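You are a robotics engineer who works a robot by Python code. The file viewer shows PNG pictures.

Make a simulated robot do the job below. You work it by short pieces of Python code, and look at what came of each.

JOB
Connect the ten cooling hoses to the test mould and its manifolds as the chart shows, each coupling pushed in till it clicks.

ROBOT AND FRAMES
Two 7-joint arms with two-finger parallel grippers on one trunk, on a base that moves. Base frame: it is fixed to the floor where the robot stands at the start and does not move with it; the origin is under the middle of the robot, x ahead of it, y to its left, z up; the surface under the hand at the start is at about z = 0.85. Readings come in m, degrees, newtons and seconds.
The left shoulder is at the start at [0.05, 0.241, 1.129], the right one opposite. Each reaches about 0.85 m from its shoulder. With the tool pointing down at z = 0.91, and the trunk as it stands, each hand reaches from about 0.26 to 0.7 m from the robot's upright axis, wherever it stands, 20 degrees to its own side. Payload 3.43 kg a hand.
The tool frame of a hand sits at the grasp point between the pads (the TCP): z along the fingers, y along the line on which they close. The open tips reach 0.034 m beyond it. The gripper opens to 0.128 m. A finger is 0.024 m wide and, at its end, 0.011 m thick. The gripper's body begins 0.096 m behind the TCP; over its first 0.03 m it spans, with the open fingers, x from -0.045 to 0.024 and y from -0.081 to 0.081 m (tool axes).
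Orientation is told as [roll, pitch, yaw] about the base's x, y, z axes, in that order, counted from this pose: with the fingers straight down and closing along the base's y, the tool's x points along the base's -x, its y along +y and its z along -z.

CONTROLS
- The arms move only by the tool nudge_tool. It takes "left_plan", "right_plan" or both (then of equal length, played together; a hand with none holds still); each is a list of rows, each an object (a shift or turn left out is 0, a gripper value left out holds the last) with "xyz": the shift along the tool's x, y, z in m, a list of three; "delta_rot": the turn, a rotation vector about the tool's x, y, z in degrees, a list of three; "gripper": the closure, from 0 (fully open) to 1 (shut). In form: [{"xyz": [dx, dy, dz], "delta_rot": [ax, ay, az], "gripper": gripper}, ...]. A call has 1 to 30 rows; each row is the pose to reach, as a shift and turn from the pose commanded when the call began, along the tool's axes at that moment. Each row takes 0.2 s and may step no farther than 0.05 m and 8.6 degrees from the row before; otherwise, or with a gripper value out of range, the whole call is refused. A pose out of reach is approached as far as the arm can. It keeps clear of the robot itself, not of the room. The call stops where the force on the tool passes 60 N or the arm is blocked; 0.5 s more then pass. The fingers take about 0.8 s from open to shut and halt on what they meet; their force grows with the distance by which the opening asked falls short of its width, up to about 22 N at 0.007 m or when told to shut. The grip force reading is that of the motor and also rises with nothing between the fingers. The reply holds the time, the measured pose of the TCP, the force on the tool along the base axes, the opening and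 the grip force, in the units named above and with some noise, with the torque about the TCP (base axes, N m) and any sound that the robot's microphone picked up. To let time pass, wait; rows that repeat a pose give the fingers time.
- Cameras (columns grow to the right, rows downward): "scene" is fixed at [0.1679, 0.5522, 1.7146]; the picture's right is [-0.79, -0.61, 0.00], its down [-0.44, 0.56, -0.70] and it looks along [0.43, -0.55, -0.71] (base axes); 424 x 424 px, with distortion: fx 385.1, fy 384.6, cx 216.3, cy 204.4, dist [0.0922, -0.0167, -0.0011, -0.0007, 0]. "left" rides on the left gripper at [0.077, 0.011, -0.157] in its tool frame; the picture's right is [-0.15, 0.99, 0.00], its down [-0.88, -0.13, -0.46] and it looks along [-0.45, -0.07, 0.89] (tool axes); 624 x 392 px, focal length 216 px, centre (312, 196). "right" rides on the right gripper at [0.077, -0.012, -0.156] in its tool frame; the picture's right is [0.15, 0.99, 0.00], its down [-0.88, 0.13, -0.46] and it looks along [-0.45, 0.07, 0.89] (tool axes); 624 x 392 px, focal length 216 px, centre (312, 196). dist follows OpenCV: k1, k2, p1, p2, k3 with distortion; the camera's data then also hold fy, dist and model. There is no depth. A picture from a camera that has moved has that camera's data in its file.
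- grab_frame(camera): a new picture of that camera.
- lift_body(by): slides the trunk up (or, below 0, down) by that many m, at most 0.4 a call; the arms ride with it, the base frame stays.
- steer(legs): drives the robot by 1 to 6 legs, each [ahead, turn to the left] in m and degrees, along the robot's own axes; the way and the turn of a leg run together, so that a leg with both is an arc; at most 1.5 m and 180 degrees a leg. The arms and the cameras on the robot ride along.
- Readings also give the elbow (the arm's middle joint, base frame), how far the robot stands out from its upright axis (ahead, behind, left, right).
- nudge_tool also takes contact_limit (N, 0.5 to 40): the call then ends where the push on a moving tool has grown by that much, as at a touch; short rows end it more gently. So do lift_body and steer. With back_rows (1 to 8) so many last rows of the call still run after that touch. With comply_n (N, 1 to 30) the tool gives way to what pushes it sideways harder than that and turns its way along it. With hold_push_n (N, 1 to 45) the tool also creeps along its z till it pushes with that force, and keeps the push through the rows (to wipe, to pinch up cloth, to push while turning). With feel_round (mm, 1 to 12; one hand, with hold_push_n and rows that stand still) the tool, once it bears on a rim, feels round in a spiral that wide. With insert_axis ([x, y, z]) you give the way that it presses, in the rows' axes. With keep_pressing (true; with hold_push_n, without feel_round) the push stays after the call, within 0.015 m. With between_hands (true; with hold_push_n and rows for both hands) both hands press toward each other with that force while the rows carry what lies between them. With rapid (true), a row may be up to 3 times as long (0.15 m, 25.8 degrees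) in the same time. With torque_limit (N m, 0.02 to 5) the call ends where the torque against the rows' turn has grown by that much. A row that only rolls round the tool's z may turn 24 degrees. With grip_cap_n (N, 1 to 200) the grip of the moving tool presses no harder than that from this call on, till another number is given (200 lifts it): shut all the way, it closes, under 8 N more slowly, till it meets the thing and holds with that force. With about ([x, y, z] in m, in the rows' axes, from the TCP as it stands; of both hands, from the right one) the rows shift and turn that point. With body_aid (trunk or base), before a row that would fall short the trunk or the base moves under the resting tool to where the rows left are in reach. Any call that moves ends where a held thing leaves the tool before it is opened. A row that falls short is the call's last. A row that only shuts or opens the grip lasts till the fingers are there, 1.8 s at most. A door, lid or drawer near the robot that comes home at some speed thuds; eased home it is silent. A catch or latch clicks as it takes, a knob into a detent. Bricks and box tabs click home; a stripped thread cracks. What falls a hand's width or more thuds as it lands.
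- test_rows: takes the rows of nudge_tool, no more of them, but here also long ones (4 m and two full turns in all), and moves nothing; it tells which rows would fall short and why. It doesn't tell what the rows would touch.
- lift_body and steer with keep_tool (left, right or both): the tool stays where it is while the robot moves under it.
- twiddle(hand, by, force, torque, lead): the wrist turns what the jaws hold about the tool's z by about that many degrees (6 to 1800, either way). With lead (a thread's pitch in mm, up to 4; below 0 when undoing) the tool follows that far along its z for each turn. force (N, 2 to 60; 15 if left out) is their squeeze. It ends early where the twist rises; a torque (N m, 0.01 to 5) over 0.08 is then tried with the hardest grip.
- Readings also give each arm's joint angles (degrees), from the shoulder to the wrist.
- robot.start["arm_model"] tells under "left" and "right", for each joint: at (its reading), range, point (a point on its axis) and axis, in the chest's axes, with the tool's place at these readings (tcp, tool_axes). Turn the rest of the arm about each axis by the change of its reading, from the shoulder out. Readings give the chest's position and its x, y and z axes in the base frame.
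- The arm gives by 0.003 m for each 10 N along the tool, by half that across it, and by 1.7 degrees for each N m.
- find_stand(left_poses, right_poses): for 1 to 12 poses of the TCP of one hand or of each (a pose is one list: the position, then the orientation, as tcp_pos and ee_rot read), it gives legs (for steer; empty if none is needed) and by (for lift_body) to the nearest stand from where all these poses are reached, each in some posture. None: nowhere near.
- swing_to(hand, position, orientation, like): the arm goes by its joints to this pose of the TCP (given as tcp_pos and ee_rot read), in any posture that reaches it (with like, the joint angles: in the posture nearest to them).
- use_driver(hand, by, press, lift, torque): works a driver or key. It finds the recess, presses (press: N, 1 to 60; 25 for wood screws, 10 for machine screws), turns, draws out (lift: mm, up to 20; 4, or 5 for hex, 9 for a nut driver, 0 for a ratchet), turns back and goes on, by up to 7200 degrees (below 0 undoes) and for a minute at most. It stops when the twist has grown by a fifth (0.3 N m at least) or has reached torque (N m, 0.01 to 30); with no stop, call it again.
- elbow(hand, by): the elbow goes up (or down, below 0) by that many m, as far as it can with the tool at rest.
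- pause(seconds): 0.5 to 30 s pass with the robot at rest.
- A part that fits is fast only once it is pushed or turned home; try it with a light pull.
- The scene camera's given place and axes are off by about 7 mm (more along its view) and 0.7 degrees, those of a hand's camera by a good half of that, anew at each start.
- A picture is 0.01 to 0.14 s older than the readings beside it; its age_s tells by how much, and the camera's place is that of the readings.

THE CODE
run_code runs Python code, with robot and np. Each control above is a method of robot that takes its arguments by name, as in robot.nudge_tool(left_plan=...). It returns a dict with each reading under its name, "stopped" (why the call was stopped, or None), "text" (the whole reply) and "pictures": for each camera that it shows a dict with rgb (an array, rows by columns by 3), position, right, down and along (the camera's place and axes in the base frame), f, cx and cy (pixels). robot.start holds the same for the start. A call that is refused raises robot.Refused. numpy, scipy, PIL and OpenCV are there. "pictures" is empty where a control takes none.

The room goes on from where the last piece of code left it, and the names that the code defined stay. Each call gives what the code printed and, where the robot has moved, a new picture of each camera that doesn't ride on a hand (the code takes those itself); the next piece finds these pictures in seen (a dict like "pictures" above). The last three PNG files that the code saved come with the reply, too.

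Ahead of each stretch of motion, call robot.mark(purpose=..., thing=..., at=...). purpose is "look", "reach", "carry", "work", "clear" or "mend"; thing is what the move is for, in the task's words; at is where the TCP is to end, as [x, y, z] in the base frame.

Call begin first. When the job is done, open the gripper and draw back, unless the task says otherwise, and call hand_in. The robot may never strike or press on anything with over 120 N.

Request:
begin()

```text
The code runs in /workdir/runs/start0.
time: 0.0
left_tcp_pos: [0.4602, 0.2124, 1.0006]
left_ee_rot: [-0.1, 0.0, -0.1]
left_ft_force: [-0.8, 0.7, -0.4]
left_torque: [0.0, 0.0, 0.01]
left_finger_gap: 0.128
left_finger_force: 0.1
left_joint angles: [97.9, 44.2, -81.0, 99.0, -81.9, 103.3, -123.8]
left_elbow: [0.2838, 0.4445, 1.1658]
right_tcp_pos: [0.4205, -0.13, 1.0004]
right_ee_rot: [0.0, -0.1, 0.0]
right_ft_force: [0.3, 0.0, -0.5]
right_torque: [0.0, 0.02, 0.0]
right_finger_gap: 0.1281
right_finger_force: 0.1
right_joint angles: [94.5, 34.2, -75.7, 105.3, -81.7, 105.1, -107.3]
right_elbow: [0.3175, -0.3988, 1.1572]
trunk travel left (down, up): [-0.3, 0.101]
robot x, y, heading: [0.0017, 0.0014, -0.2]
stands out: [0.509, 0.28, 0.509, 0.463]
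chest position: [-0.0002, -0.0006, 1.1296]
chest axes: [[1.0, 0.0, 0.0], [0.0, 1.0, 0.0], [0.0, 0.0, 1.0]]
at 0 s; pictures: scene
```

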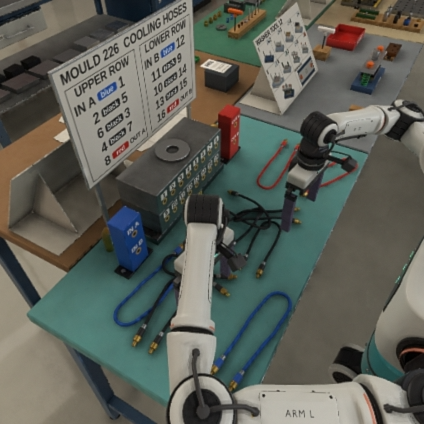

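```python
from PIL import Image
import cv2, os
print(robot.start.keys())
print(robot.start["arm_model"])
def save(p,name,scale=1):
    im=Image.fromarray(p['rgb'])
    if scale!=1: im=im.resize((int(im.width*scale),int(im.height*scale)),Image.LANCZOS)
    im.save(name)
P={}
for c in ['scene','left','right']:
    r=robot.grab_frame(camera=c)
    p=r['pictures'][c]; P[c]=p
    print(c,{k:v for k,v in p.items() if k!='rgb'})
    save(p,c+'.png',3 if c=='scene' else 2)
print(r['text'])
```

```text
dict_keys(['stopped', 'text', 'time', 'left_tcp_pos', 'left_ee_rot', 'left_ft_force', 'left_torque', 'left_finger_gap', 'left_finger_force', 'left_joint angles', 'left_elbow', 'right_tcp_pos', 'right_ee_rot', 'right_ft_force', 'right_torque', 'right_finger_gap', 'right_finger_force', 'right_joint angles', 'right_elbow', 'trunk travel left (down, up)', 'robot x, y, heading', 'stands out', 'chest position', 'chest axes', 'pictures', 'arm_model'])
{'left': {'at': [97.87, 44.21, -81.01, 99.03, -81.88, 103.29, -123.79], 'range': [[-66.0, 170.0], [-23.0, 147.0], [-147.0, 147.0], [2.0, 144.0], [-164.0, 164.0], [-115.0, 115.0], [-172.0, 172.0]], 'point': [[0.05, 0.1767, 0.0], [0.05, 0.2411, 0.0], [0.116, 0.306, 0.0091], [0.2833, 0.4431, 0.0354], [0.3514, 0.3771, 0.0603], [0.4618, 0.2121, 0.1073], [0.4617, 0.212, 0.0523]], 'axis': [[0.0, -1.0, 0.0], [-0.137, 0.0, 0.9906], [-0.71, -0.6973, -0.0982], [0.2433, -0.112, -0.9635], [-0.5412, 0.8086, -0.2307], [0.8312, 0.5559, -0.0014], [0.0007, 0.0014, 1.0]], 'slides': [False, False, False, False, False, False, False], 'tcp': [0.4616, 0.2118, -0.1287], 'tool_axes': [[-1.0, 0.0003, 0.0007], [0.0003, 1.0, -0.0014], [-0.0007, -0.0014, -1.0]]}, 'right': {'at': [94.53, 34.23, -75.72, 105.31, -81.69, 105.14, -107.3], 'range': [[-66.0, 170.0], [-23.0, 147.0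], [-147.0, 147.0], [2.0, 144.0], [-164.0, 164.0], [-115.0, 115.0], [-172.0, 172.0]], 'point': [[0.05, -0.1768, 0.0], [0.05, -0.2412, 0.0], [0.1267, -0.2935, 0.0061], [0.316, -0.3995, 0.026], [0.3623, -0.3177, 0.0539], [0.4209, -0.1297, 0.1073], [0.4209, -0.1297, 0.0523]], 'axis': [[0.0, -1.0, 0.0], [0.0791, 0.0, -0.9969], [0.8242, -0.5625, 0.0654], [-0.2149, -0.204, 0.9551], [0.2876, 0.9214, 0.2615], [-0.9546, 0.298, 0.0001], [0.0, 0.0003, -1.0]], 'slides': [False, False, False, False, False, False, False], 'tcp': [0.4209, -0.1296, -0.1287], 'tool_axes': [[-1.0, 0.0007, 0.0], [0.0007, 1.0, 0.0003], [0.0, 0.0003, -1.0]]}}
scene {'position': array([0.1679, 0.5522, 1.7146]), 'right': array([-0.7908, -0.6121,  0.    ]), 'down': array([-0.4371,  0.5647, -0.7   ]), 'along': array([ 0.4285, -0.5535, -0.7141]), 'f': 385.1, 'cx': 216.3, 'cy': 204.4, 'fy': 384.6, 'dist': array([ 0.0922, -0.0167, -0.0011, -0.0007,  0.    ]), 'model': 'radial', 'age_s': 0.098}
left {'position': array([0.3838, 0.2243, 1.1578]), 'right': array([ 1.464e-01,  9.892e-01, -5.000e-04]), 'down': array([ 0.8805, -0.1301,  0.4558]), 'along': array([ 0.4507, -0.0672, -0.8901]), 'f': 215.9, 'cx': 312.0, 'cy': 196.0, 'age_s': 0.038}
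right {'position': array([ 0.3442, -0.1414,  1.157 ]), 'right': array([-1.470e-01,  9.891e-01, -4.000e-04]), 'down': array([0.8807, 0.1311, 0.4552]), 'along': array([ 0.4502,  0.0666, -0.8904]), 'f': 215.9, 'cx': 312.0, 'cy': 196.0, 'age_s': 0.037}
taken
at 0 s; pictures: scene.png, left.png, right.png
```

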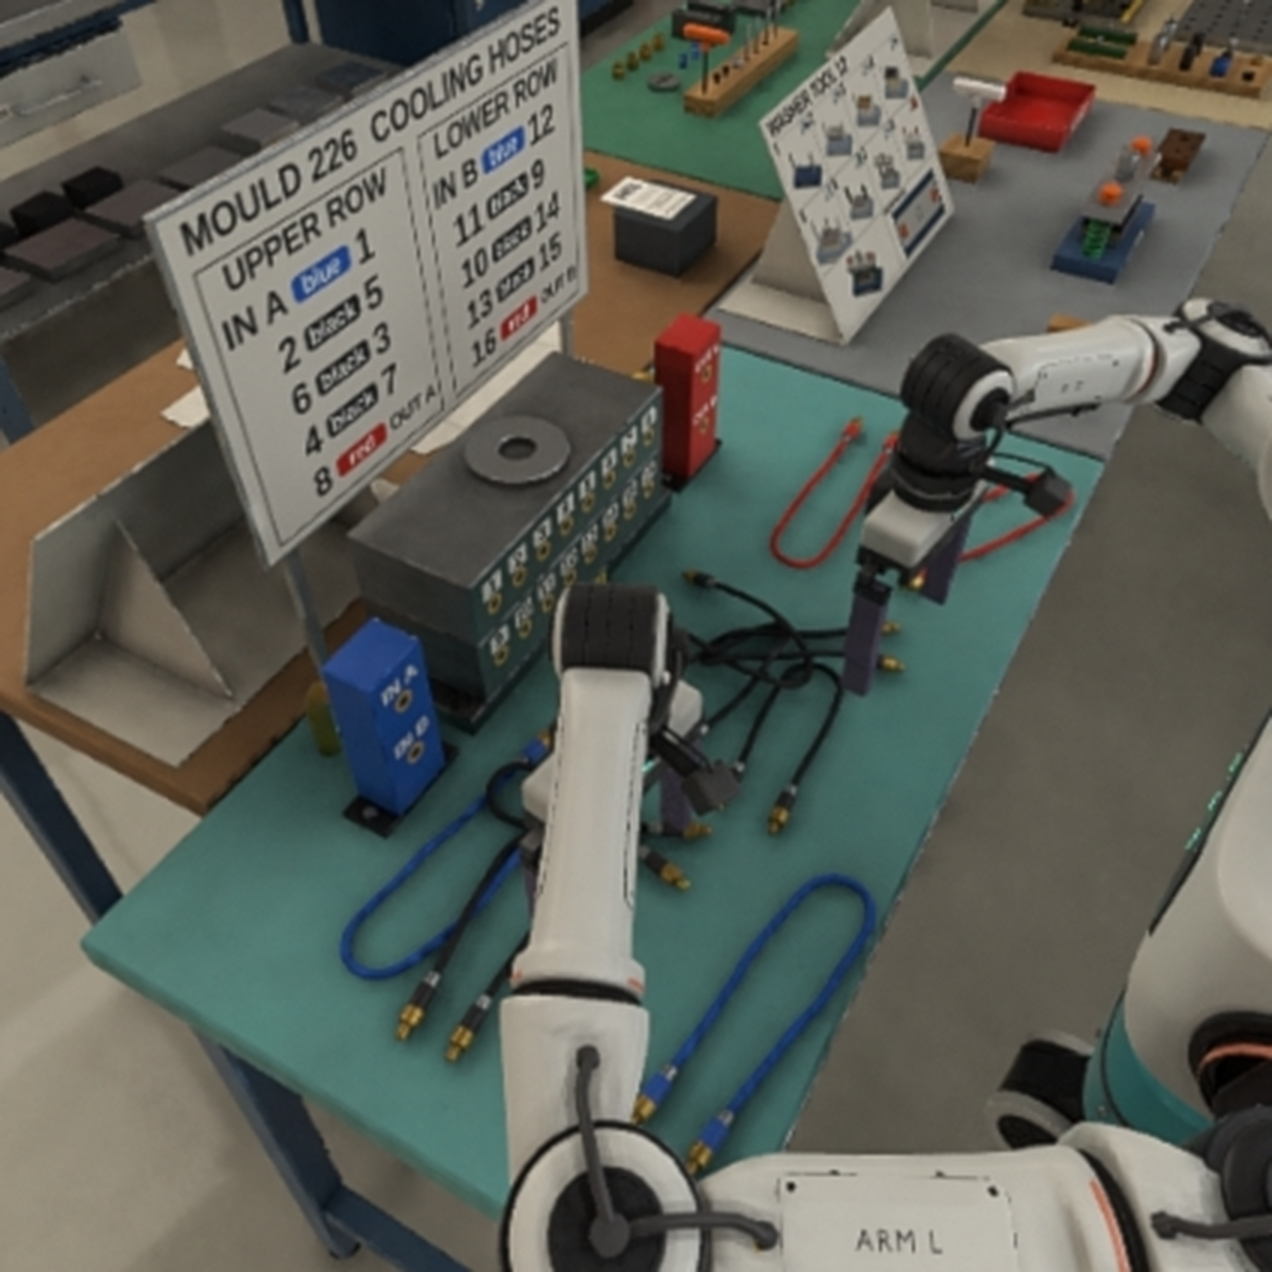

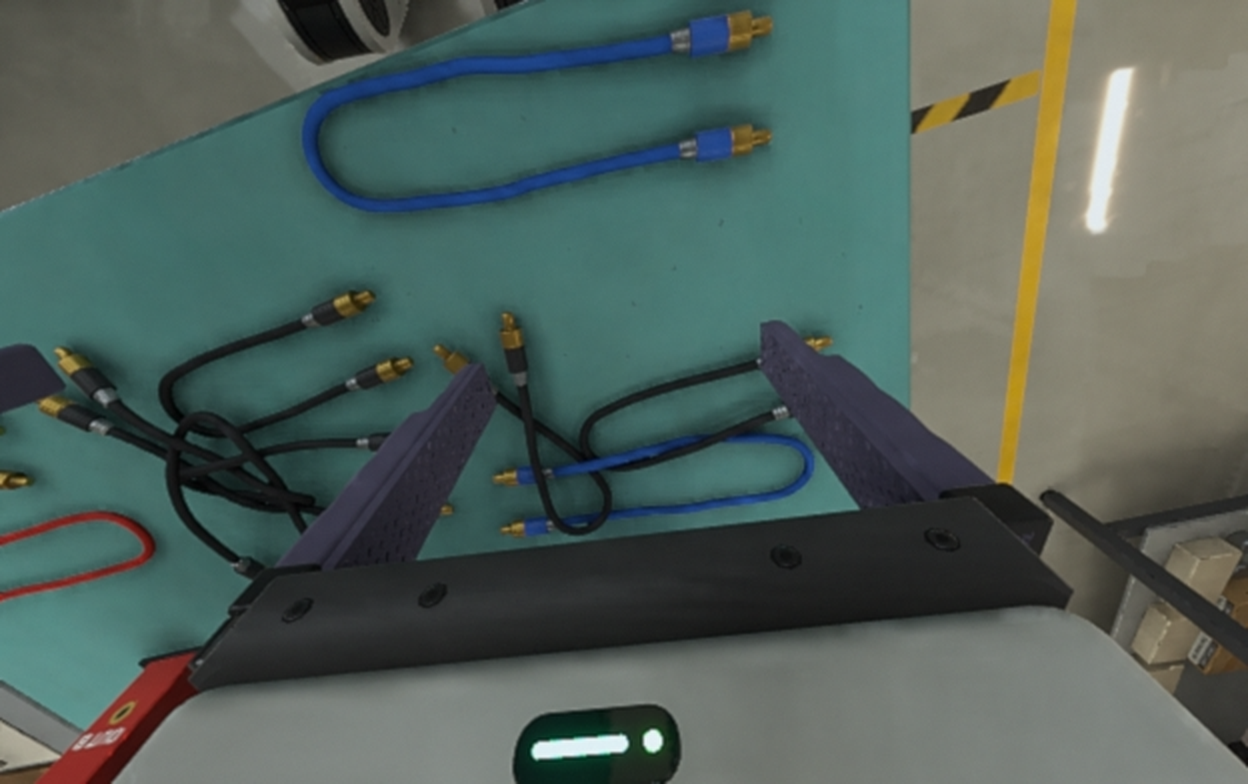

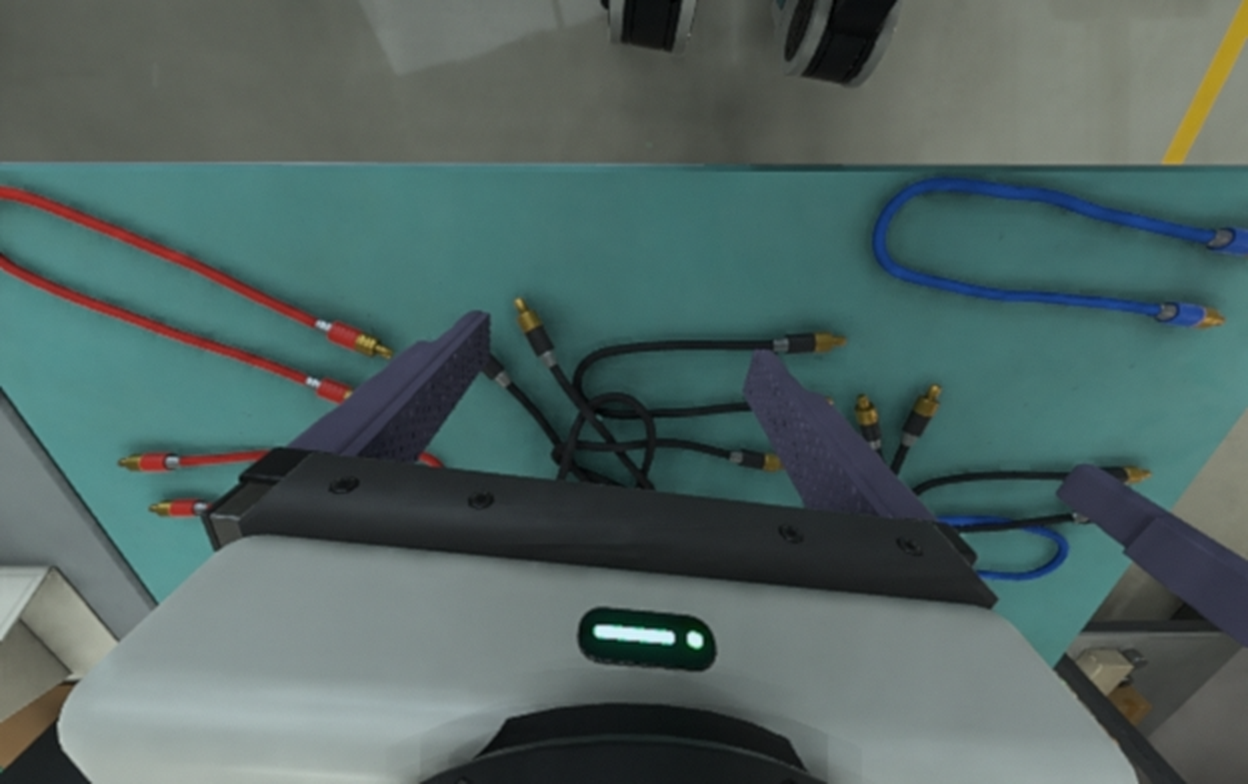

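```python
def grab(c,n=1):
    ps=[robot.grab_frame(camera=c)['pictures'][c] for _ in range(n)]
    p=dict(ps[-1]); p['rgb']=np.mean([q['rgb'].astype(float) for q in ps],0).round().astype(np.uint8)
    return p
def proj(p,X):
    X=np.atleast_2d(np.asarray(X,float)); d=X-np.array(p['position'])
    z=d@p['along']; x=d@p['right']/z; y=d@p['down']/z
    if 'dist' in p:
        k1,k2,p1,p2,k3=p['dist']; r2=x*x+y*y; k=1+k1*r2+k2*r2**2+k3*r2**3
        x,y=x*k+2*p1*x*y+p2*(r2+2*x*x), y*k+p1*(r2+2*y*y)+2*p2*x*y
    return np.stack([p['cx']+p['f']*x,p['cy']+p.get('fy',p['f'])*y],1)
def ray(p,u,v):
    x=(u-p['cx'])/p['f']; y=(v-p['cy'])/p.get('fy',p['f'])
    if 'dist' in p:
        q=cv2.undistortPoints(np.array([[[x,y]]],float),np.eye(3),np.array(p['dist'],float)); x,y=q[0,0]
    d=np.array(p['along'])+x*np.array(p['right'])+y*np.array(p['down'])
    return d/np.linalg.norm(d)
def hit(p,u,v,val,ax=2):
    d=ray(p,u,v); o=np.array(p['position']); return o+d*(val-o[ax])/d[ax]
def tri(obs):
    A=np.zeros((3,3)); b=np.zeros(3)
    for p,u,v in obs:
        d=ray(p,u,v); M=np.eye(3)-np.outer(d,d); A+=M; b+=M@np.array(p['position'])
    X=np.linalg.solve(A,b)
    return X,[np.round(proj(p,X)[0]-[u,v],1) for p,u,v in obs]
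def crop(p,u0,v0,u1,v1,s,name,gamma=1.0,grid=0):
    im=p['rgb'][v0:v1,u0:u1]
    im=cv2.resize(im,None,fx=s,fy=s,interpolation=cv2.INTER_CUBIC)
    if gamma!=1: im=(255*(im/255.)**gamma).astype(np.uint8)
    im=np.ascontiguousarray(im)
    if grid:
        for u in range((u0//grid+1)*grid,u1,grid):
            x=int((u-u0+0.5)*s); cv2.line(im,(x,0),(x,8),(255,255,0),1); cv2.putText(im,str(u),(x-12,20),0,0.4,(255,255,0),1)
        for v in range((v0//grid+1)*grid,v1,grid):
            y=int((v-v0+0.5)*s); cv2.line(im,(0,y),(8,y),(255,255,0),1); cv2.putText(im,str(v),(10,y+4),0,0.4,(255,255,0),1)
    Image.fromarray(im).save(name); return im
def ortho(p,name=None,z=0.858,xr=(0.22,0.82),yr=(-0.6,0.6),res=0.001,gamma=0.8,g=0.05):
    xs=np.arange(xr[1],xr[0],-res); ys=np.arange(yr[1],yr[0],-res)
    Y,X=np.meshgrid(ys,xs); Q=np.stack([X.ravel(),Y.ravel(),np.full(X.size,z)],1)
    uv=proj(p,Q); bad=((Q-p['position'])@p['along'])<0.02; uv[bad]=-10
    uv=uv.reshape(X.shape+(2,)).astype(np.float32)
    im=cv2.remap(p['rgb'],uv[...,0],uv[...,1],cv2.INTER_CUBIC)
    im=np.ascontiguousarray((255*(im/255.)**gamma).astype(np.uint8))
    ov=im.copy()
    for x in np.arange(np.ceil(xr[0]/g)*g,xr[1],g):
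        r=int(round((xr[1]-x)/res)); cv2.line(ov,(0,r),(im.shape[1],r),(255,255,255),1)
    for y in np.arange(np.ceil(yr[0]/g)*g,yr[1],g):
        c=int(round((yr[1]-y)/res)); cv2.line(ov,(c,0),(c,im.shape[0]),(255,255,255),1)
    im=cv2.addWeighted(im,0.8,ov,0.2,0)
    for x in np.arange(np.ceil(xr[0]/g)*g,xr[1],g):
        r=int(round((xr[1]-x)/res)); cv2.putText(im,'%.2f'%x,(2,r-2),0,0.4,(255,255,0),1)
    for y in np.arange(np.ceil(yr[0]/g)*g,yr[1],g):
        c=int(round((yr[1]-y)/res)); cv2.putText(im,'%.2f'%y,(c-15,12),0,0.4,(255,255,0),1)
    if name: Image.fromarray(im).save(name)
    return im
P0={c:grab(c,8) for c in ['scene','left','right']}
crop(P0['scene'],100,90,260,290,7,'a.png',0.8,10)
crop(P0['scene'],40,0,210,195,6,'b.png',1)
ims=[ortho(P0[c]) for c in ['scene','left','right']]
Image.fromarray(np.vstack(ims)).save('c.png')
```

```text
at 0 s; pictures: a.png, b.png, c.png
```

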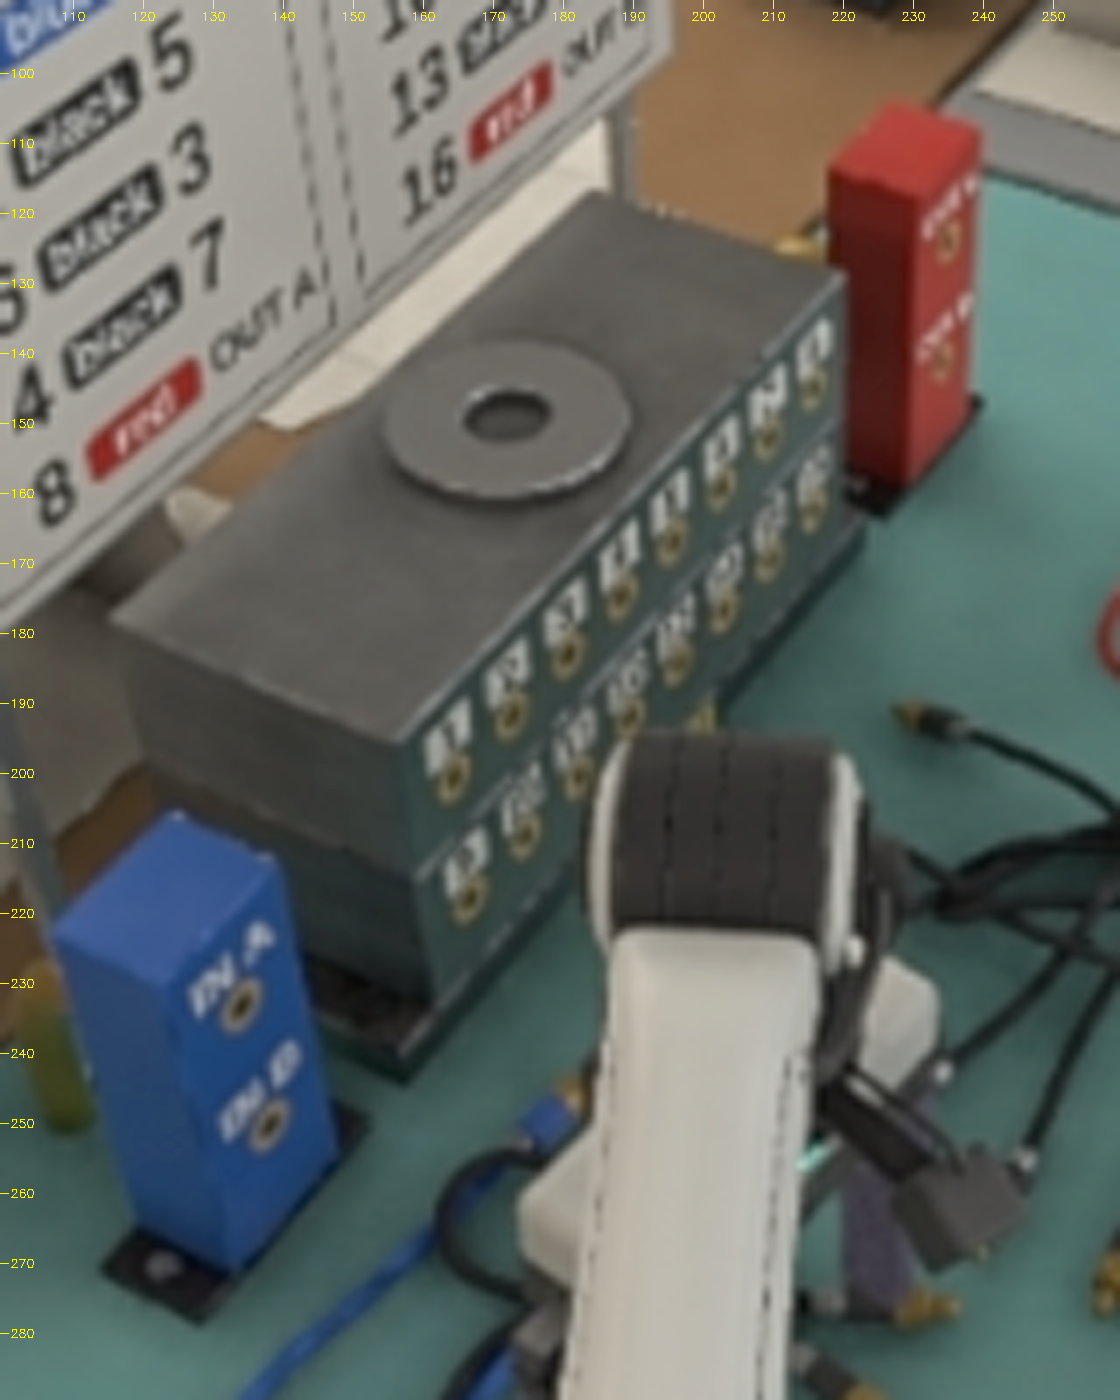

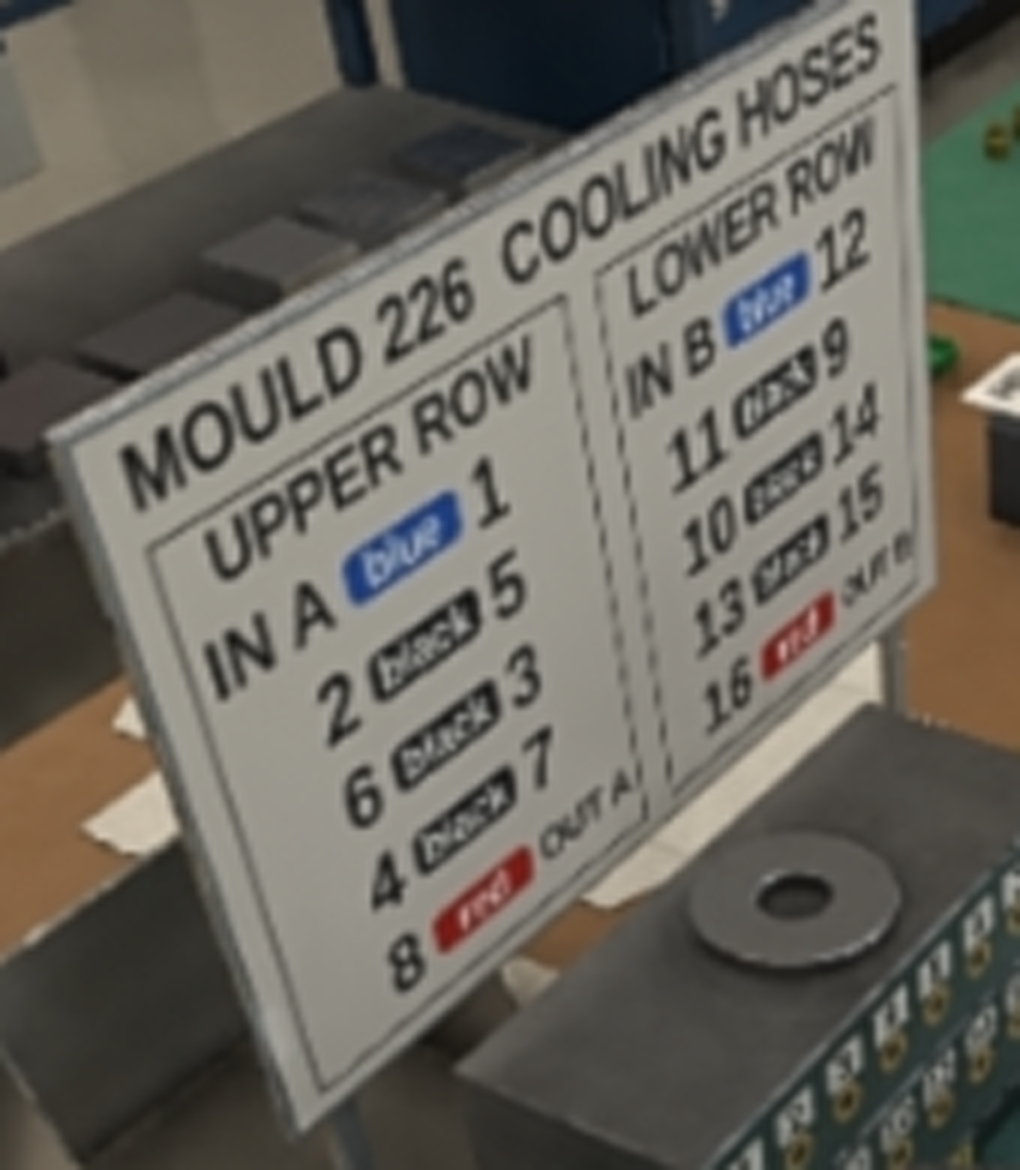

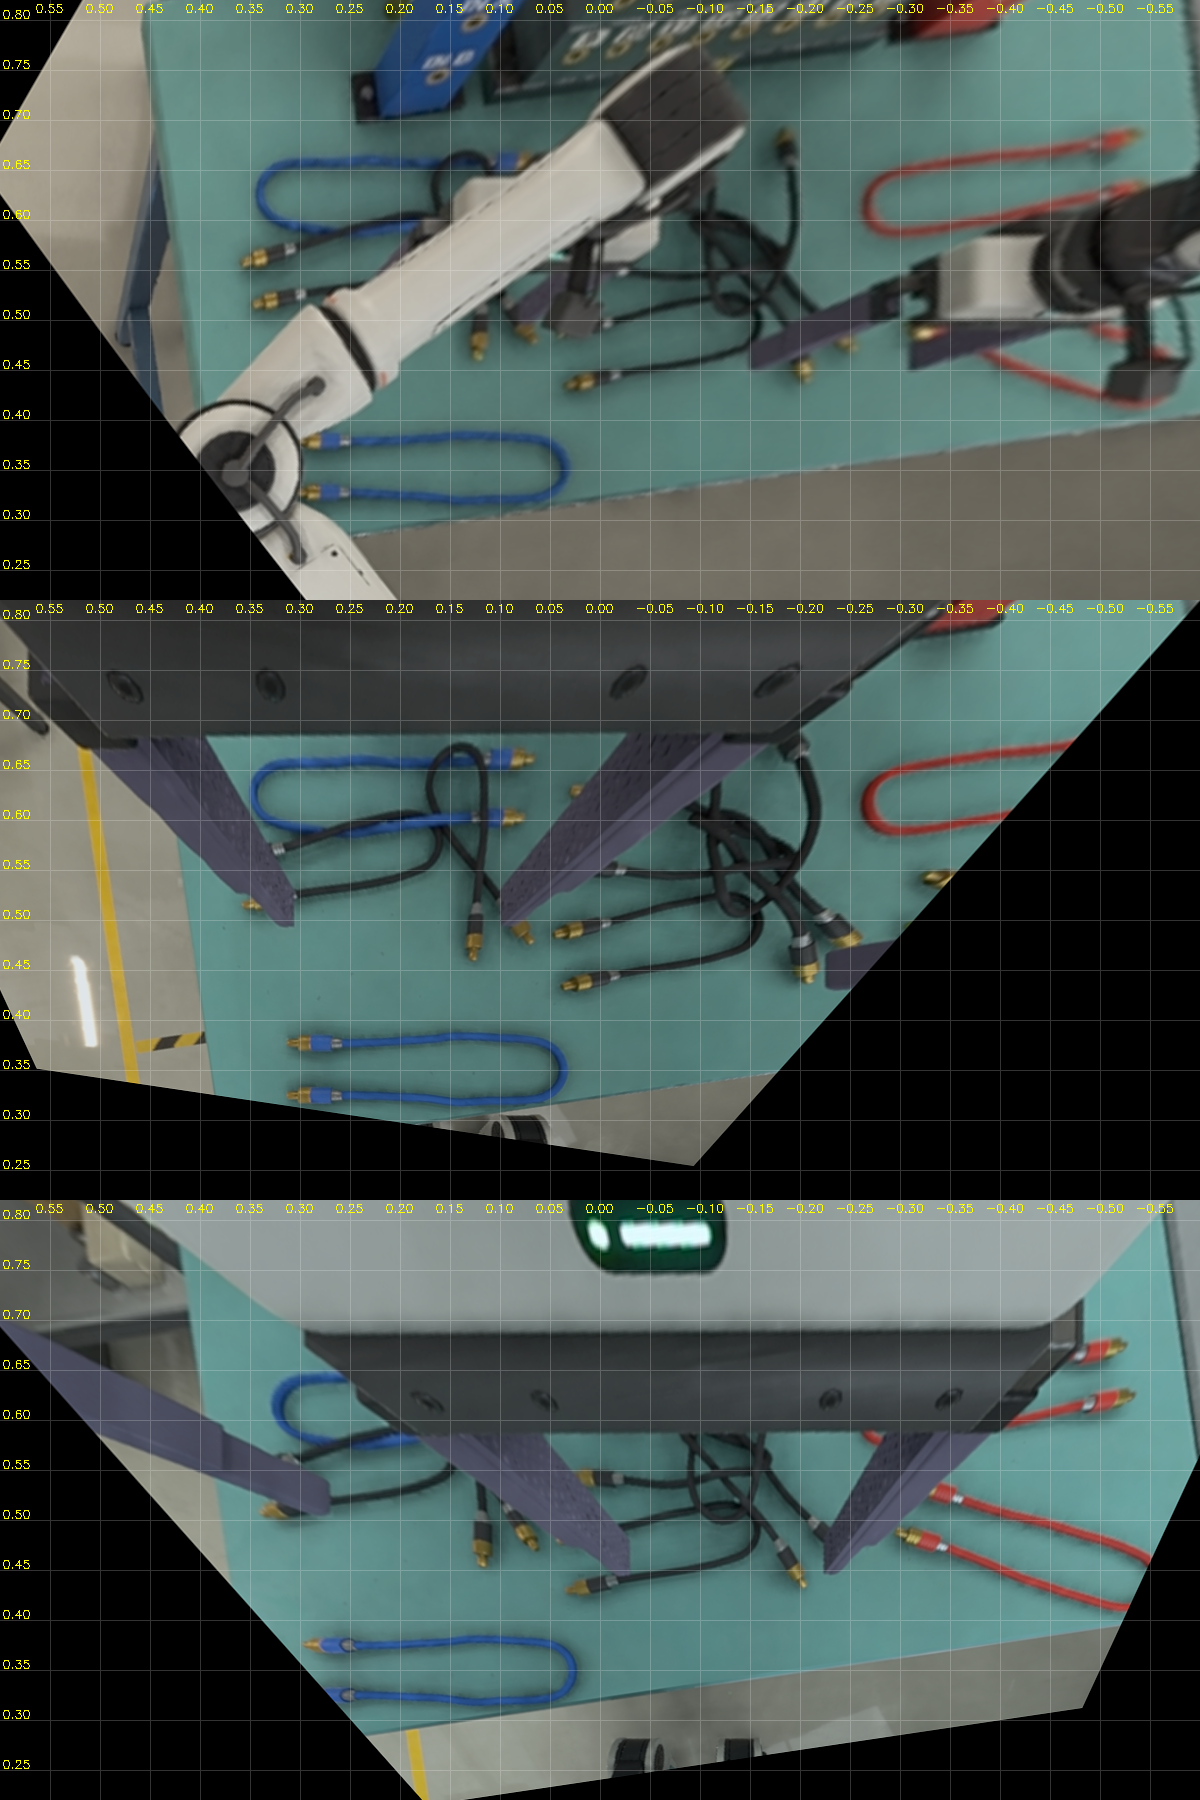

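```python
S=P0['scene']
c7=lambda X,Y:(100+X/7-0.5,90+Y/7-0.5)
for z in (0.85,0.84):
    print(z,[hit(S,*c7(*q),z).round(4) for q in [(405,1083),(868,540),(200,1322),(368,1122),(884,516),(983,402)]])
px={1:(452,778),2:(510,716),3:(567,655),4:(621,597),5:(672,541),6:(721,489),7:(768,438),8:(812,389),9:(467,903),10:(523,838),11:(578,777),12:(629,718),13:(677,664),14:(723,611),15:(768,560),16:(812,511),'INA':(238,1005),'INB':(267,1127),'OUTA':(947,243),'OUTB':(940,360)}
a=hit(S,*c7(405,1083),0.85); b=hit(S,*c7(868,540),0.85)
t=(a-b)/np.linalg.norm(a-b); n=np.array([t[1],-t[0],0]); print(n,np.degrees(np.arctan2(n[1],n[0])),a@n)
def hitplane(p,u,v,n,d0):
    d=ray(p,u,v); o=np.array(p['position']); return o+d*(d0-o@n)/(d@n)
for k,q in px.items():
    X=hitplane(S,*c7(*q),n,a@n+0.0); print(k,X.round(4),round(X@t,4))
for q in [(398,745),(845,272),(435,1000)]: print(hitplane(S,*c7(*q),n,a@n).round(4))
crop(P0['left'],320,0,400,90,10,'a.png',0.8,10)
crop(P0['left'],0,130,240,300,5,'b.png',0.6,10)
crop(P0['left'],200,140,430,280,5,'c.png',0.6,10)
```

```text
0.85 [array([0.7221, 0.1104, 0.85  ]), array([ 0.7795, -0.2787,  0.85  ]), array([0.7031, 0.2395, 0.85  ]), array([0.7199, 0.1338, 0.85  ]), array([ 0.7844, -0.2985,  0.85  ]), array([ 0.7992, -0.405 ,  0.85  ])]
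0.84 [array([0.7285, 0.1053, 0.84  ]), array([ 0.7866, -0.2883,  0.84  ]), array([0.7093, 0.2359, 0.84  ]), array([0.7263, 0.129 , 0.84  ]), array([ 0.7915, -0.3083,  0.84  ]), array([ 0.8065, -0.4161,  0.84  ])]
[0.98928174 0.14601933 0.        ] 8.396311024912174 0.7304460969428795
1 [0.73   0.0563 0.978 ] -0.0509
2 [0.7359 0.0169 0.9779] -0.0907
3 [ 0.7419 -0.0238  0.9778] -0.1318
4 [ 0.7478 -0.0642  0.9778] -0.1727
5 [ 0.7537 -0.1041  0.9784] -0.213
6 [ 0.7596 -0.1441  0.978 ] -0.2535
7 [ 0.7655 -0.1841  0.9781] -0.2939
8 [ 0.7713 -0.2232  0.9789] -0.3334
9 [0.7299 0.0577 0.9077] -0.0495
10 [0.7358 0.0174 0.9086] -0.0902
11 [ 0.7419 -0.0237  0.9081] -0.1318
12 [ 0.7478 -0.0638  0.9088] -0.1723
13 [ 0.7536 -0.1031  0.9087] -0.212
14 [ 0.7594 -0.1423  0.9093] -0.2517
15 [ 0.7653 -0.1823  0.9093] -0.2921
16 [ 0.7713 -0.2229  0.9088] -0.3332
INA [0.7108 0.1866 0.9788] 0.0808
INB [0.7108 0.1865 0.9082] 0.0807
OUTA [ 0.7905 -0.353   0.9789] -0.4647
OUTB [ 0.7901 -0.3506  0.9125] -0.4622
[0.726  0.0836 1.0193]
[ 0.7757 -0.2528  1.0231]
[0.7258 0.0852 0.8758]
at 0 s; pictures: a.png, b.png, c.png
```

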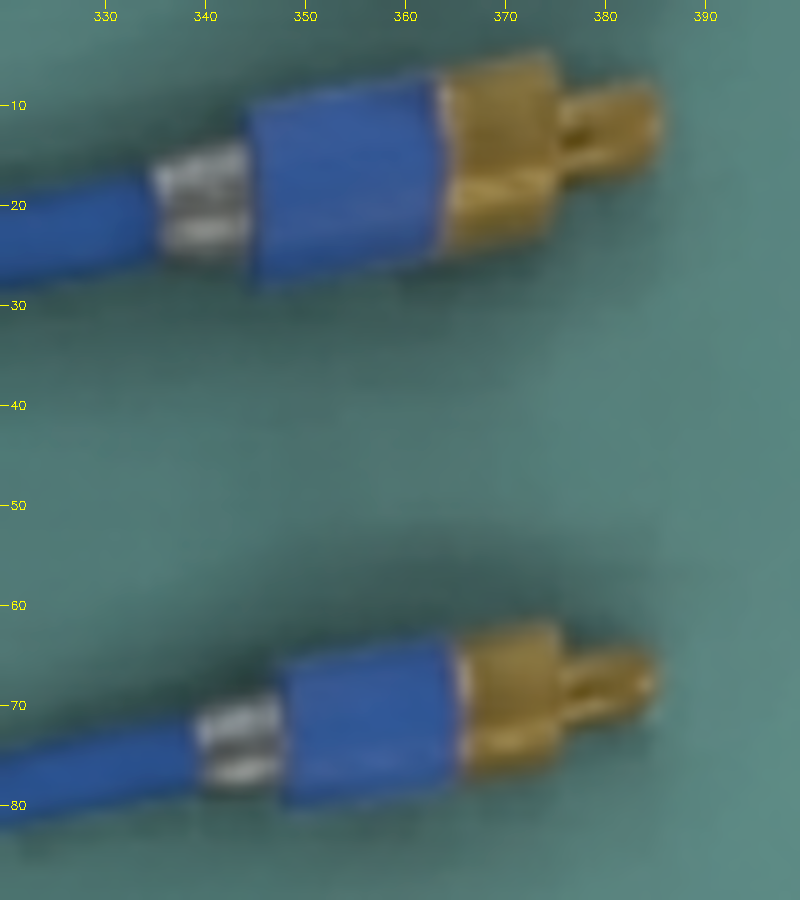

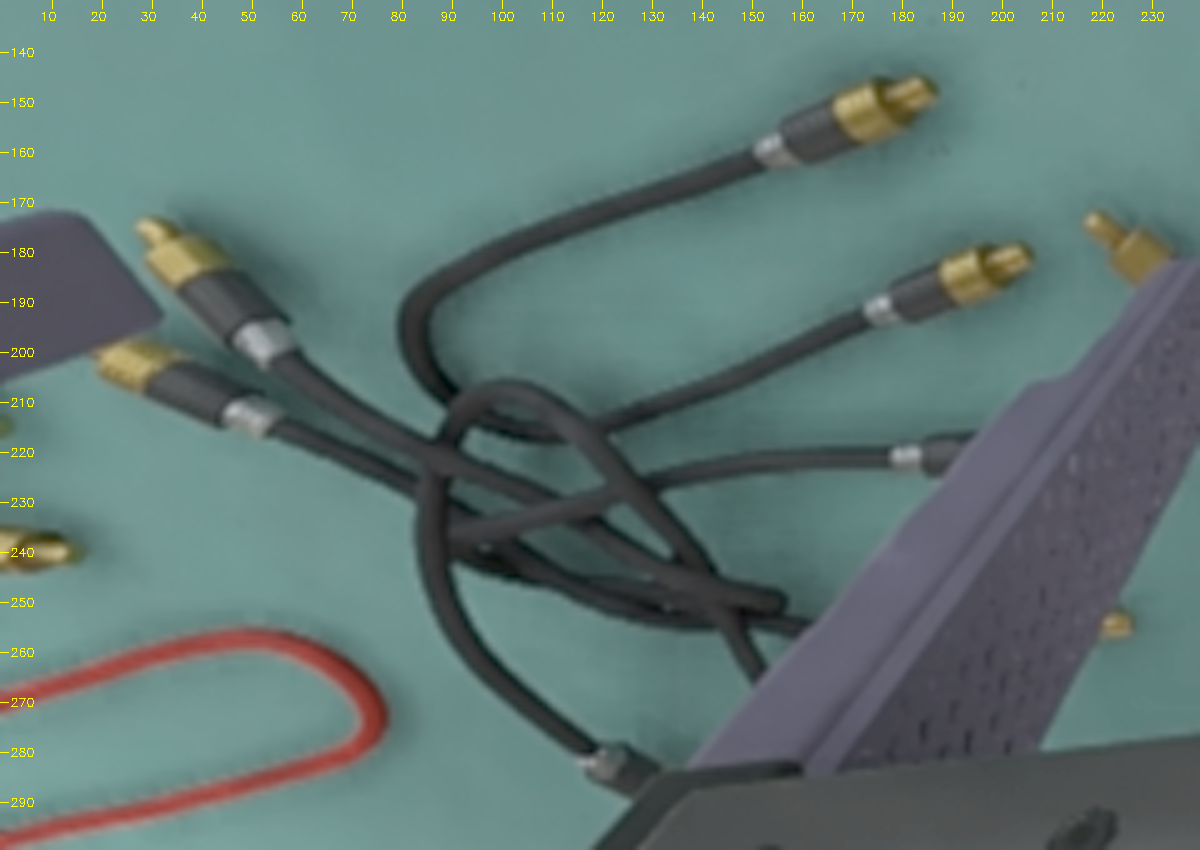

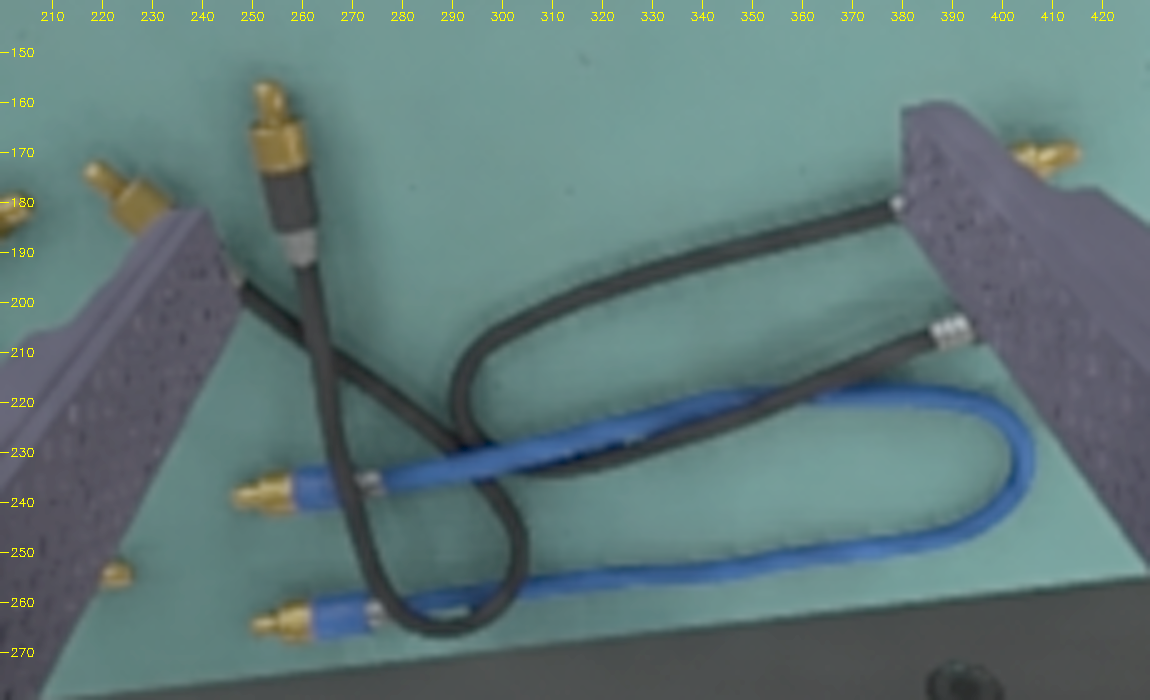

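```python
from scipy.spatial.transform import Rotation as Rot
from scipy.optimize import least_squares
AM=robot.start['arm_model']
R0=np.diag([-1.,1,-1])
def eul2R(e): return Rot.from_euler('xyz',e,degrees=True).as_matrix()@R0
def R2eul(R): return Rot.from_matrix(R@R0.T).as_euler('xyz',degrees=True)
def rv(a,deg): return Rot.from_rotvec(np.array(a,float)/np.linalg.norm(a)*np.radians(deg)).as_matrix()
def fk(h,q):
    m=AM[h]; R=np.eye(3); t=np.zeros(3); pts=[]
    for i in range(7):
        p=np.array(m['point'][i]); pts.append(R@p+t)
        Ri=rv(m['axis'][i],q[i]-m['at'][i]); t=t+R@(p-Ri@p); R=R@Ri
    return R@np.array(m['tcp'])+t, R@np.array(m['tool_axes']).T, pts
def toolR(yaw,tilt):  # yaw: heading of the coupling; tilt: lean back
    return rv([0,0,1],yaw)@rv([0,1,0],-tilt)@R0
print(toolR(0,20)[:,2],R2eul(toolR(90,20)))
for h in ('left','right'):
    p,R,_=fk(h,robot.start[h+'_joint angles']); print(p+robot.start['chest position'],R2eul(R))
Rr=P0['right']
print([hit(Rr,u/2,v/2,0.08).round(3) for u,v in [(830,85),(650,50),(780,30),(895,10)]])
print([hit(S,u/3,v/3,0.08).round(3) for u,v in [(995,1100),(1030,1040),(1090,1050)]])
ortho(S,'a.png',z=0.85,xr=(-0.1,0.5),yr=(-0.6,0.6))
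for nm,(u,v) in dict(a=(1100,1050),b=(1135,970),c=(1160,900),d=(1210,800),e=(1270,715)).items():
    print(nm,[hit(S,u/3,v/3,z).round(3) for z in (0.4,0.6,0.85)])
print(robot.find_stand(right_poses=[[0.70,0.05,1.005,*R2eul(toolR(8,20))],[0.76,-0.355,1.005,*R2eul(toolR(8,20))]]))
```

```text
[ 0.34202014  0.         -0.93969262] [  0. -20.  90.]
[0.46162817 0.2112568  1.00118751] [-0.07411374 -0.00413708 -0.00459411]
[ 0.42072349 -0.12983245  1.00081263] [ 0.06876815 -0.00029753 -0.02107259]
[array([0.126, 0.254, 0.08 ]), array([ 0.124, -0.122,  0.08 ]), array([0.055, 0.124, 0.08 ]), array([-0.007,  0.334,  0.08 ])]
[array([ 0.193, -0.262,  0.08 ]), array([ 0.191, -0.371,  0.08 ]), array([ 0.12, -0.41,  0.08])]
a [array([ 0.12 , -0.229,  0.4  ]), array([ 0.128, -0.11 ,  0.6  ]), array([0.137, 0.039, 0.85 ])]
b [array([ 0.126, -0.349,  0.4  ]), array([ 0.132, -0.212,  0.6  ]), array([ 0.14, -0.04,  0.85])]
c [array([ 0.137, -0.46 ,  0.4  ]), array([ 0.141, -0.306,  0.6  ]), array([ 0.147, -0.114,  0.85 ])]
d [array([ 0.141, -0.651,  0.4  ]), array([ 0.145, -0.468,  0.6  ]), array([ 0.15 , -0.239,  0.85 ])]
e [array([ 0.126, -0.85 ,  0.4  ]), array([ 0.132, -0.637,  0.6  ]), array([ 0.14, -0.37,  0.85])]
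{'stopped': None, 'text': 'legs: [[0.15, 0.0], [0.0, 15.0]]\nby: 0.0', 'legs': [[0.15, 0.0], [0.0, 15.0]], 'by': 0.0, 'pictures': {}}
at 0 s; pictures: scene, a.png
```

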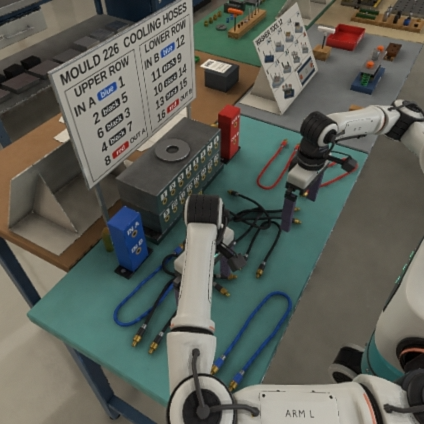

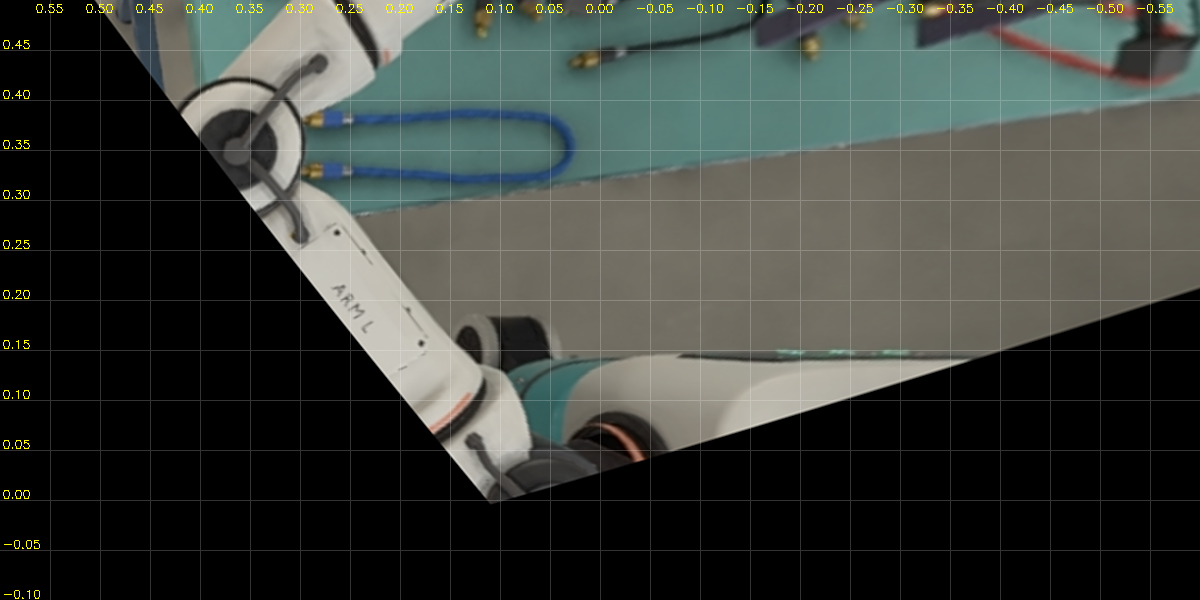

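```python
def fkfast(h,q):
    m=AMn[h]; R=np.eye(3); t=np.zeros(3); pts=[]; axs=[]
    for i in range(7):
        p=m['point'][i]; a=m['axis'][i]; pts.append(R@p+t); axs.append(R@a)
        th=np.radians(q[i]-m['at'][i]); K=m['K'][i]
        Ri=np.eye(3)+np.sin(th)*K+(1-np.cos(th))*K@K
        t=t+R@(p-Ri@p); R=R@Ri
    return R@m['tcp']+t, R@m['T'], np.array(pts), np.array(axs)
AMn={}
for h in AM:
    m=AM[h]; ax=np.array(m['axis']); ax/=np.linalg.norm(ax,axis=1)[:,None]
    U,_,Vt=np.linalg.svd(np.array(m['tool_axes']).T)
    AMn[h]=dict(point=np.array(m['point']),axis=ax,at=np.array(m['at']),tcp=np.array(m['tcp']),T=U@Vt,rng=np.array(m['range']),
        K=[np.array([[0,-a[2],a[1]],[a[2],0,-a[0]],[-a[1],a[0],0]]) for a in ax])
def ik(h,p,R,q0,iters=120,marg=25):
    q=np.array(q0,float); rng=AMn[h]['rng']
    for it in range(iters):
        t,Rc,pts,axs=fkfast(h,q)
        e=np.r_[p-t,0.3*Rot.from_matrix(R@Rc.T).as_rotvec()]
        J=np.vstack([np.cross(axs,t-pts).T,0.3*axs.T])
        Ji=J.T@np.linalg.inv(J@J.T+1e-4*np.eye(6))
        g=np.maximum(0,marg-(q-rng[:,0]))-np.maximum(0,marg-(rng[:,1]-q))
        dq=np.degrees(Ji@e)+(np.eye(7)-Ji@J)@g*(0.3 if it<iters-15 else 0)
        mx=np.abs(dq).max()
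        if mx>12: dq*=12/mx
        q=np.clip(q+dq,rng[:,0],rng[:,1])
        if mx<0.01 : break
    t,Rc,pts,axs=fkfast(h,q)
    err=np.linalg.norm(np.r_[p-t,0.3*Rot.from_matrix(R@Rc.T).as_rotvec()])
    return q,err,np.minimum(q-rng[:,0],rng[:,1]-q).min(),pts[3]
def best(h,p,R,base,flip,cz=1.129):
    Rb=rv([0,0,1],base[2]); pc=Rb.T@(np.array(p)-[base[0],base[1],cz]); Rc=Rb.T@R
    out=None
    for q7 in (-120,0,120):
        q0=AMn[h]['at'].copy(); q0[6]=q7
        if flip: q0[4]+=180; q0[5]*=-1
        q,err,mg,el=ik(h,pc,Rc,q0)
        if (q[5]<0)!=flip: continue
        sc=mg-err*5000
        if out is None or sc>out[0]: out=(sc,q,err,el)
    return out
U_=np.array([np.cos(np.radians(8.4)),np.sin(np.radians(8.4)),0]); V_=np.array([-U_[1],U_[0],0]); Z_=np.array([0,0,1.])
def tcpfor(c,yaw,tilt):
    R=toolR(yaw,tilt); return np.array(c)-0.027*R[:,2],R
poses={'INB':(0.712*U_+0.081*V_+0.91*Z_,8.4),'INA':(0.712*U_+0.081*V_+0.98*Z_,8.4),'1':(0.707*U_-0.05*V_+0.98*Z_,8.4),'4':(0.707*U_-0.17*V_+0.98*Z_,8.4),'6':(0.707*U_-0.25*V_+0.98*Z_,8.4),'8':(0.707*U_-0.33*V_+0.98*Z_,8.4),'OUTA':(0.707*U_-0.464*V_+0.98*Z_,8.4),
'b1':([0.35,0.275,0.858],90),'b2':([0.63,0.1,0.858],-90),'A':([0.495,0.12,0.858],180),'B':([0.54,0.32,0.858],100),'C':([0.46,0.0,0.858],100),'D':([0.6,0,0.858],90),'E':([0.48,-0.21,0.858],-145),'F':([0.66,-0.15,0.858],0),'r1':([0.65,-0.5,0.858],-80),'r2':([0.5,-0.34,0.858],70)}
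for base in [(0.12,0,0),(0.13,-0.1,0)]:
  print(base)
  for k,(c,yaw) in poses.items():
    p,R=tcpfor(c,yaw,20); s=k.ljust(5)
    for h in ('left','right'):
        for flip in (False,True):
            o=best(h,p,R,base,flip)
            s+= ('%s%s %4.0f q6 %4.0f q7 %4.0f | '%(h[0],'F' if flip else ' ',max(o[0],-99),o[1][5],o[1][6])) if o else ' none | '
    print(s)
```

```text
(0.12, 0, 0)
INB  l    32 q6   83 q7 -113 | lF   30 q6  -85 q7   67 | r   -99 q6   80 q7 -127 | rF  -99 q6  -80 q7   53 | 
INA  l    25 q6   90 q7 -116 | lF   25 q6  -90 q7   64 | r   -99 q6   84 q7 -131 | rF  -99 q6  -84 q7   49 | 
1    l    25 q6   90 q7 -109 | lF   25 q6  -90 q7   71 | r    23 q6   87 q7 -124 | rF   23 q6  -87 q7   56 | 
4    l    13 q6   89 q7 -113 | lF   13 q6  -89 q7   67 | r    27 q6   88 q7 -130 | rF   27 q6  -88 q7   50 | 
6    l   -99 q6   86 q7 -134 | lF  -99 q6  -86 q7   53 | r    28 q6   87 q7 -138 | rF   27 q6  -88 q7   42 | 
8    l   -99 q6   85 q7 -118 | lF  -99 q6  -85 q7   62 | r    24 q6   86 q7 -148 | rF   28 q6  -87 q7   32 | 
OUTA l   -99 q6   83 q7 -107 | lF  -99 q6  -83 q7   73 | r     4 q6   82 q7 -168 | rF   37 q6  -78 q7   12 | 
b1   l   -99 q6   90 q7    7 | lF  -99 q6  -94 q7  172 | r   -25 q6   69 q7 -156 | rF  -16 q6  -74 q7   23 | 
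b2   l    32 q6   73 q7  140 | lF   40 q6  -75 q7  -40 | r   -99 q6  103 q7  -40 | rF  -99 q6 -103 q7  140 | 
A    l    25 q6   90 q7   65 | lF   25 q6  -90 q7 -115 | r    11 q6   92 q7   70 | rF   11 q6  -92 q7 -110 | 
B    l    25 q6   90 q7  -22 | lF   14 q6  -90 q7  158 | r   -99 q6   72 q7  146 | rF  -99 q6  -72 q7  -34 | 
C    l    19 q6   92 q7   12 | lF    5 q6  -96 q7 -166 | r     8 q6   93 q7  164 | rF   25 q6  -75 q7  -13 | 
D    l    13 q6   94 q7  -22 | lF   13 q6  -92 q7  158 | r    18 q6   69 q7  154 | rF   39 q6  -76 q7  -26 | 
E    l     5 q6   83 q7  109 | lF    5 q6  -83 q7  -71 | r    25 q6   90 q7   30 | rF   22 q6  -91 q7 -150 | 
F    l     6 q6   83 q7 -106 | lF    6 q6  -83 q7   74 | r    35 q6   80 q7 -113 | rF   33 q6  -82 q7   67 | 
r1   l   -99 q6   66 q7  168 | lF  -99 q6  -68 q7  -12 | r    25 q6   90 q7  -79 | rF   25 q6  -90 q7  101 | 
r2   l   -99 q6  105 q7  -31 | lF  -99 q6 -105 q7  149 | r    27 q6   72 q7  136 | rF   27 q6  -71 q7  -44 | 
(0.13, -0.1, 0)
INB  l    34 q6   81 q7 -124 | lF   33 q6  -82 q7   56 | r   -99 q6   80 q7 -128 | rF  -99 q6  -80 q7   52 | 
INA  l    26 q6   89 q7 -127 | lF   25 q6  -90 q7   53 | r   -99 q6   84 q7 -140 | rF  -99 q6  -83 q7   47 | 
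1    l    25 q6   90 q7 -114 | lF   25 q6  -90 q7   66 | r     2 q6   84 q7 -128 | rF    2 q6  -84 q7   52 | 
4    l    25 q6   90 q7 -110 | lF   25 q6  -90 q7   70 | r    26 q6   87 q7 -126 | rF   25 q6  -88 q7   54 | 
6    l    17 q6   89 q7 -113 | lF   17 q6  -89 q7   67 | r    28 q6   87 q7 -130 | rF   27 q6  -88 q7   50 | 
8    l   -99 q6   87 q7 -125 | lF  -99 q6  -87 q7   55 | r    28 q6   87 q7 -137 | rF   27 q6  -88 q7   43 | 
OUTA l   -99 q6   85 q7 -116 | lF  -99 q6  -84 q7   64 | r    19 q6   83 q7 -153 | rF   28 q6  -87 q7   27 | 
b1   l   -99 q6  105 q7  -26 | lF  -99 q6 -105 q7  154 | r   -99 q6   71 q7 -162 | rF  -99 q6  -73 q7   17 | 
b2   l    40 q6   75 q7  128 | lF   38 q6  -77 q7  -51 | r   -99 q6  103 q7  -30 | rF  -99 q6 -103 q7  151 | 
A    l    25 q6   90 q7   54 | lF   25 q6  -90 q7 -125 | r   -99 q6   96 q7   64 | rF  -99 q6  -96 q7 -116 | 
B    l    24 q6   91 q7  -37 | lF   24 q6  -91 q7  143 | r   -99 q6   72 q7  148 | rF  -99 q6  -72 q7  -32 | 
C    l    25 q6   90 q7   13 | lF    6 q6  -94 q7 -166 | r     3 q6   99 q7  169 | rF   35 q6  -74 q7   -5 | 
D    l    25 q6   90 q7  -19 | lF   14 q6  -81 q7  158 | r    14 q6   90 q7  158 | rF   32 q6  -75 q7  -19 | 
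E    l    26 q6   80 q7  115 | lF   26 q6  -83 q7  -65 | r    25 q6   90 q7   41 | rF   25 q6  -90 q7 -139 | 
F    l    26 q6   83 q7 -100 | lF   26 q6  -86 q7   79 | r    33 q6   82 q7 -102 | rF   31 q6  -84 q7   77 | 
r1   l   -99 q6   69 q7  153 | lF  -99 q6  -69 q7  -21 | r    25 q6   90 q7  -62 | rF   25 q6  -90 q7  118 | 
r2   l   -99 q6  104 q7  -28 | lF  -99 q6 -104 q7  152 | r    14 q6   70 q7  158 | rF   16 q6  -70 q7  -22 |
at 0 s; pictures: none, as the robot has not moved
```

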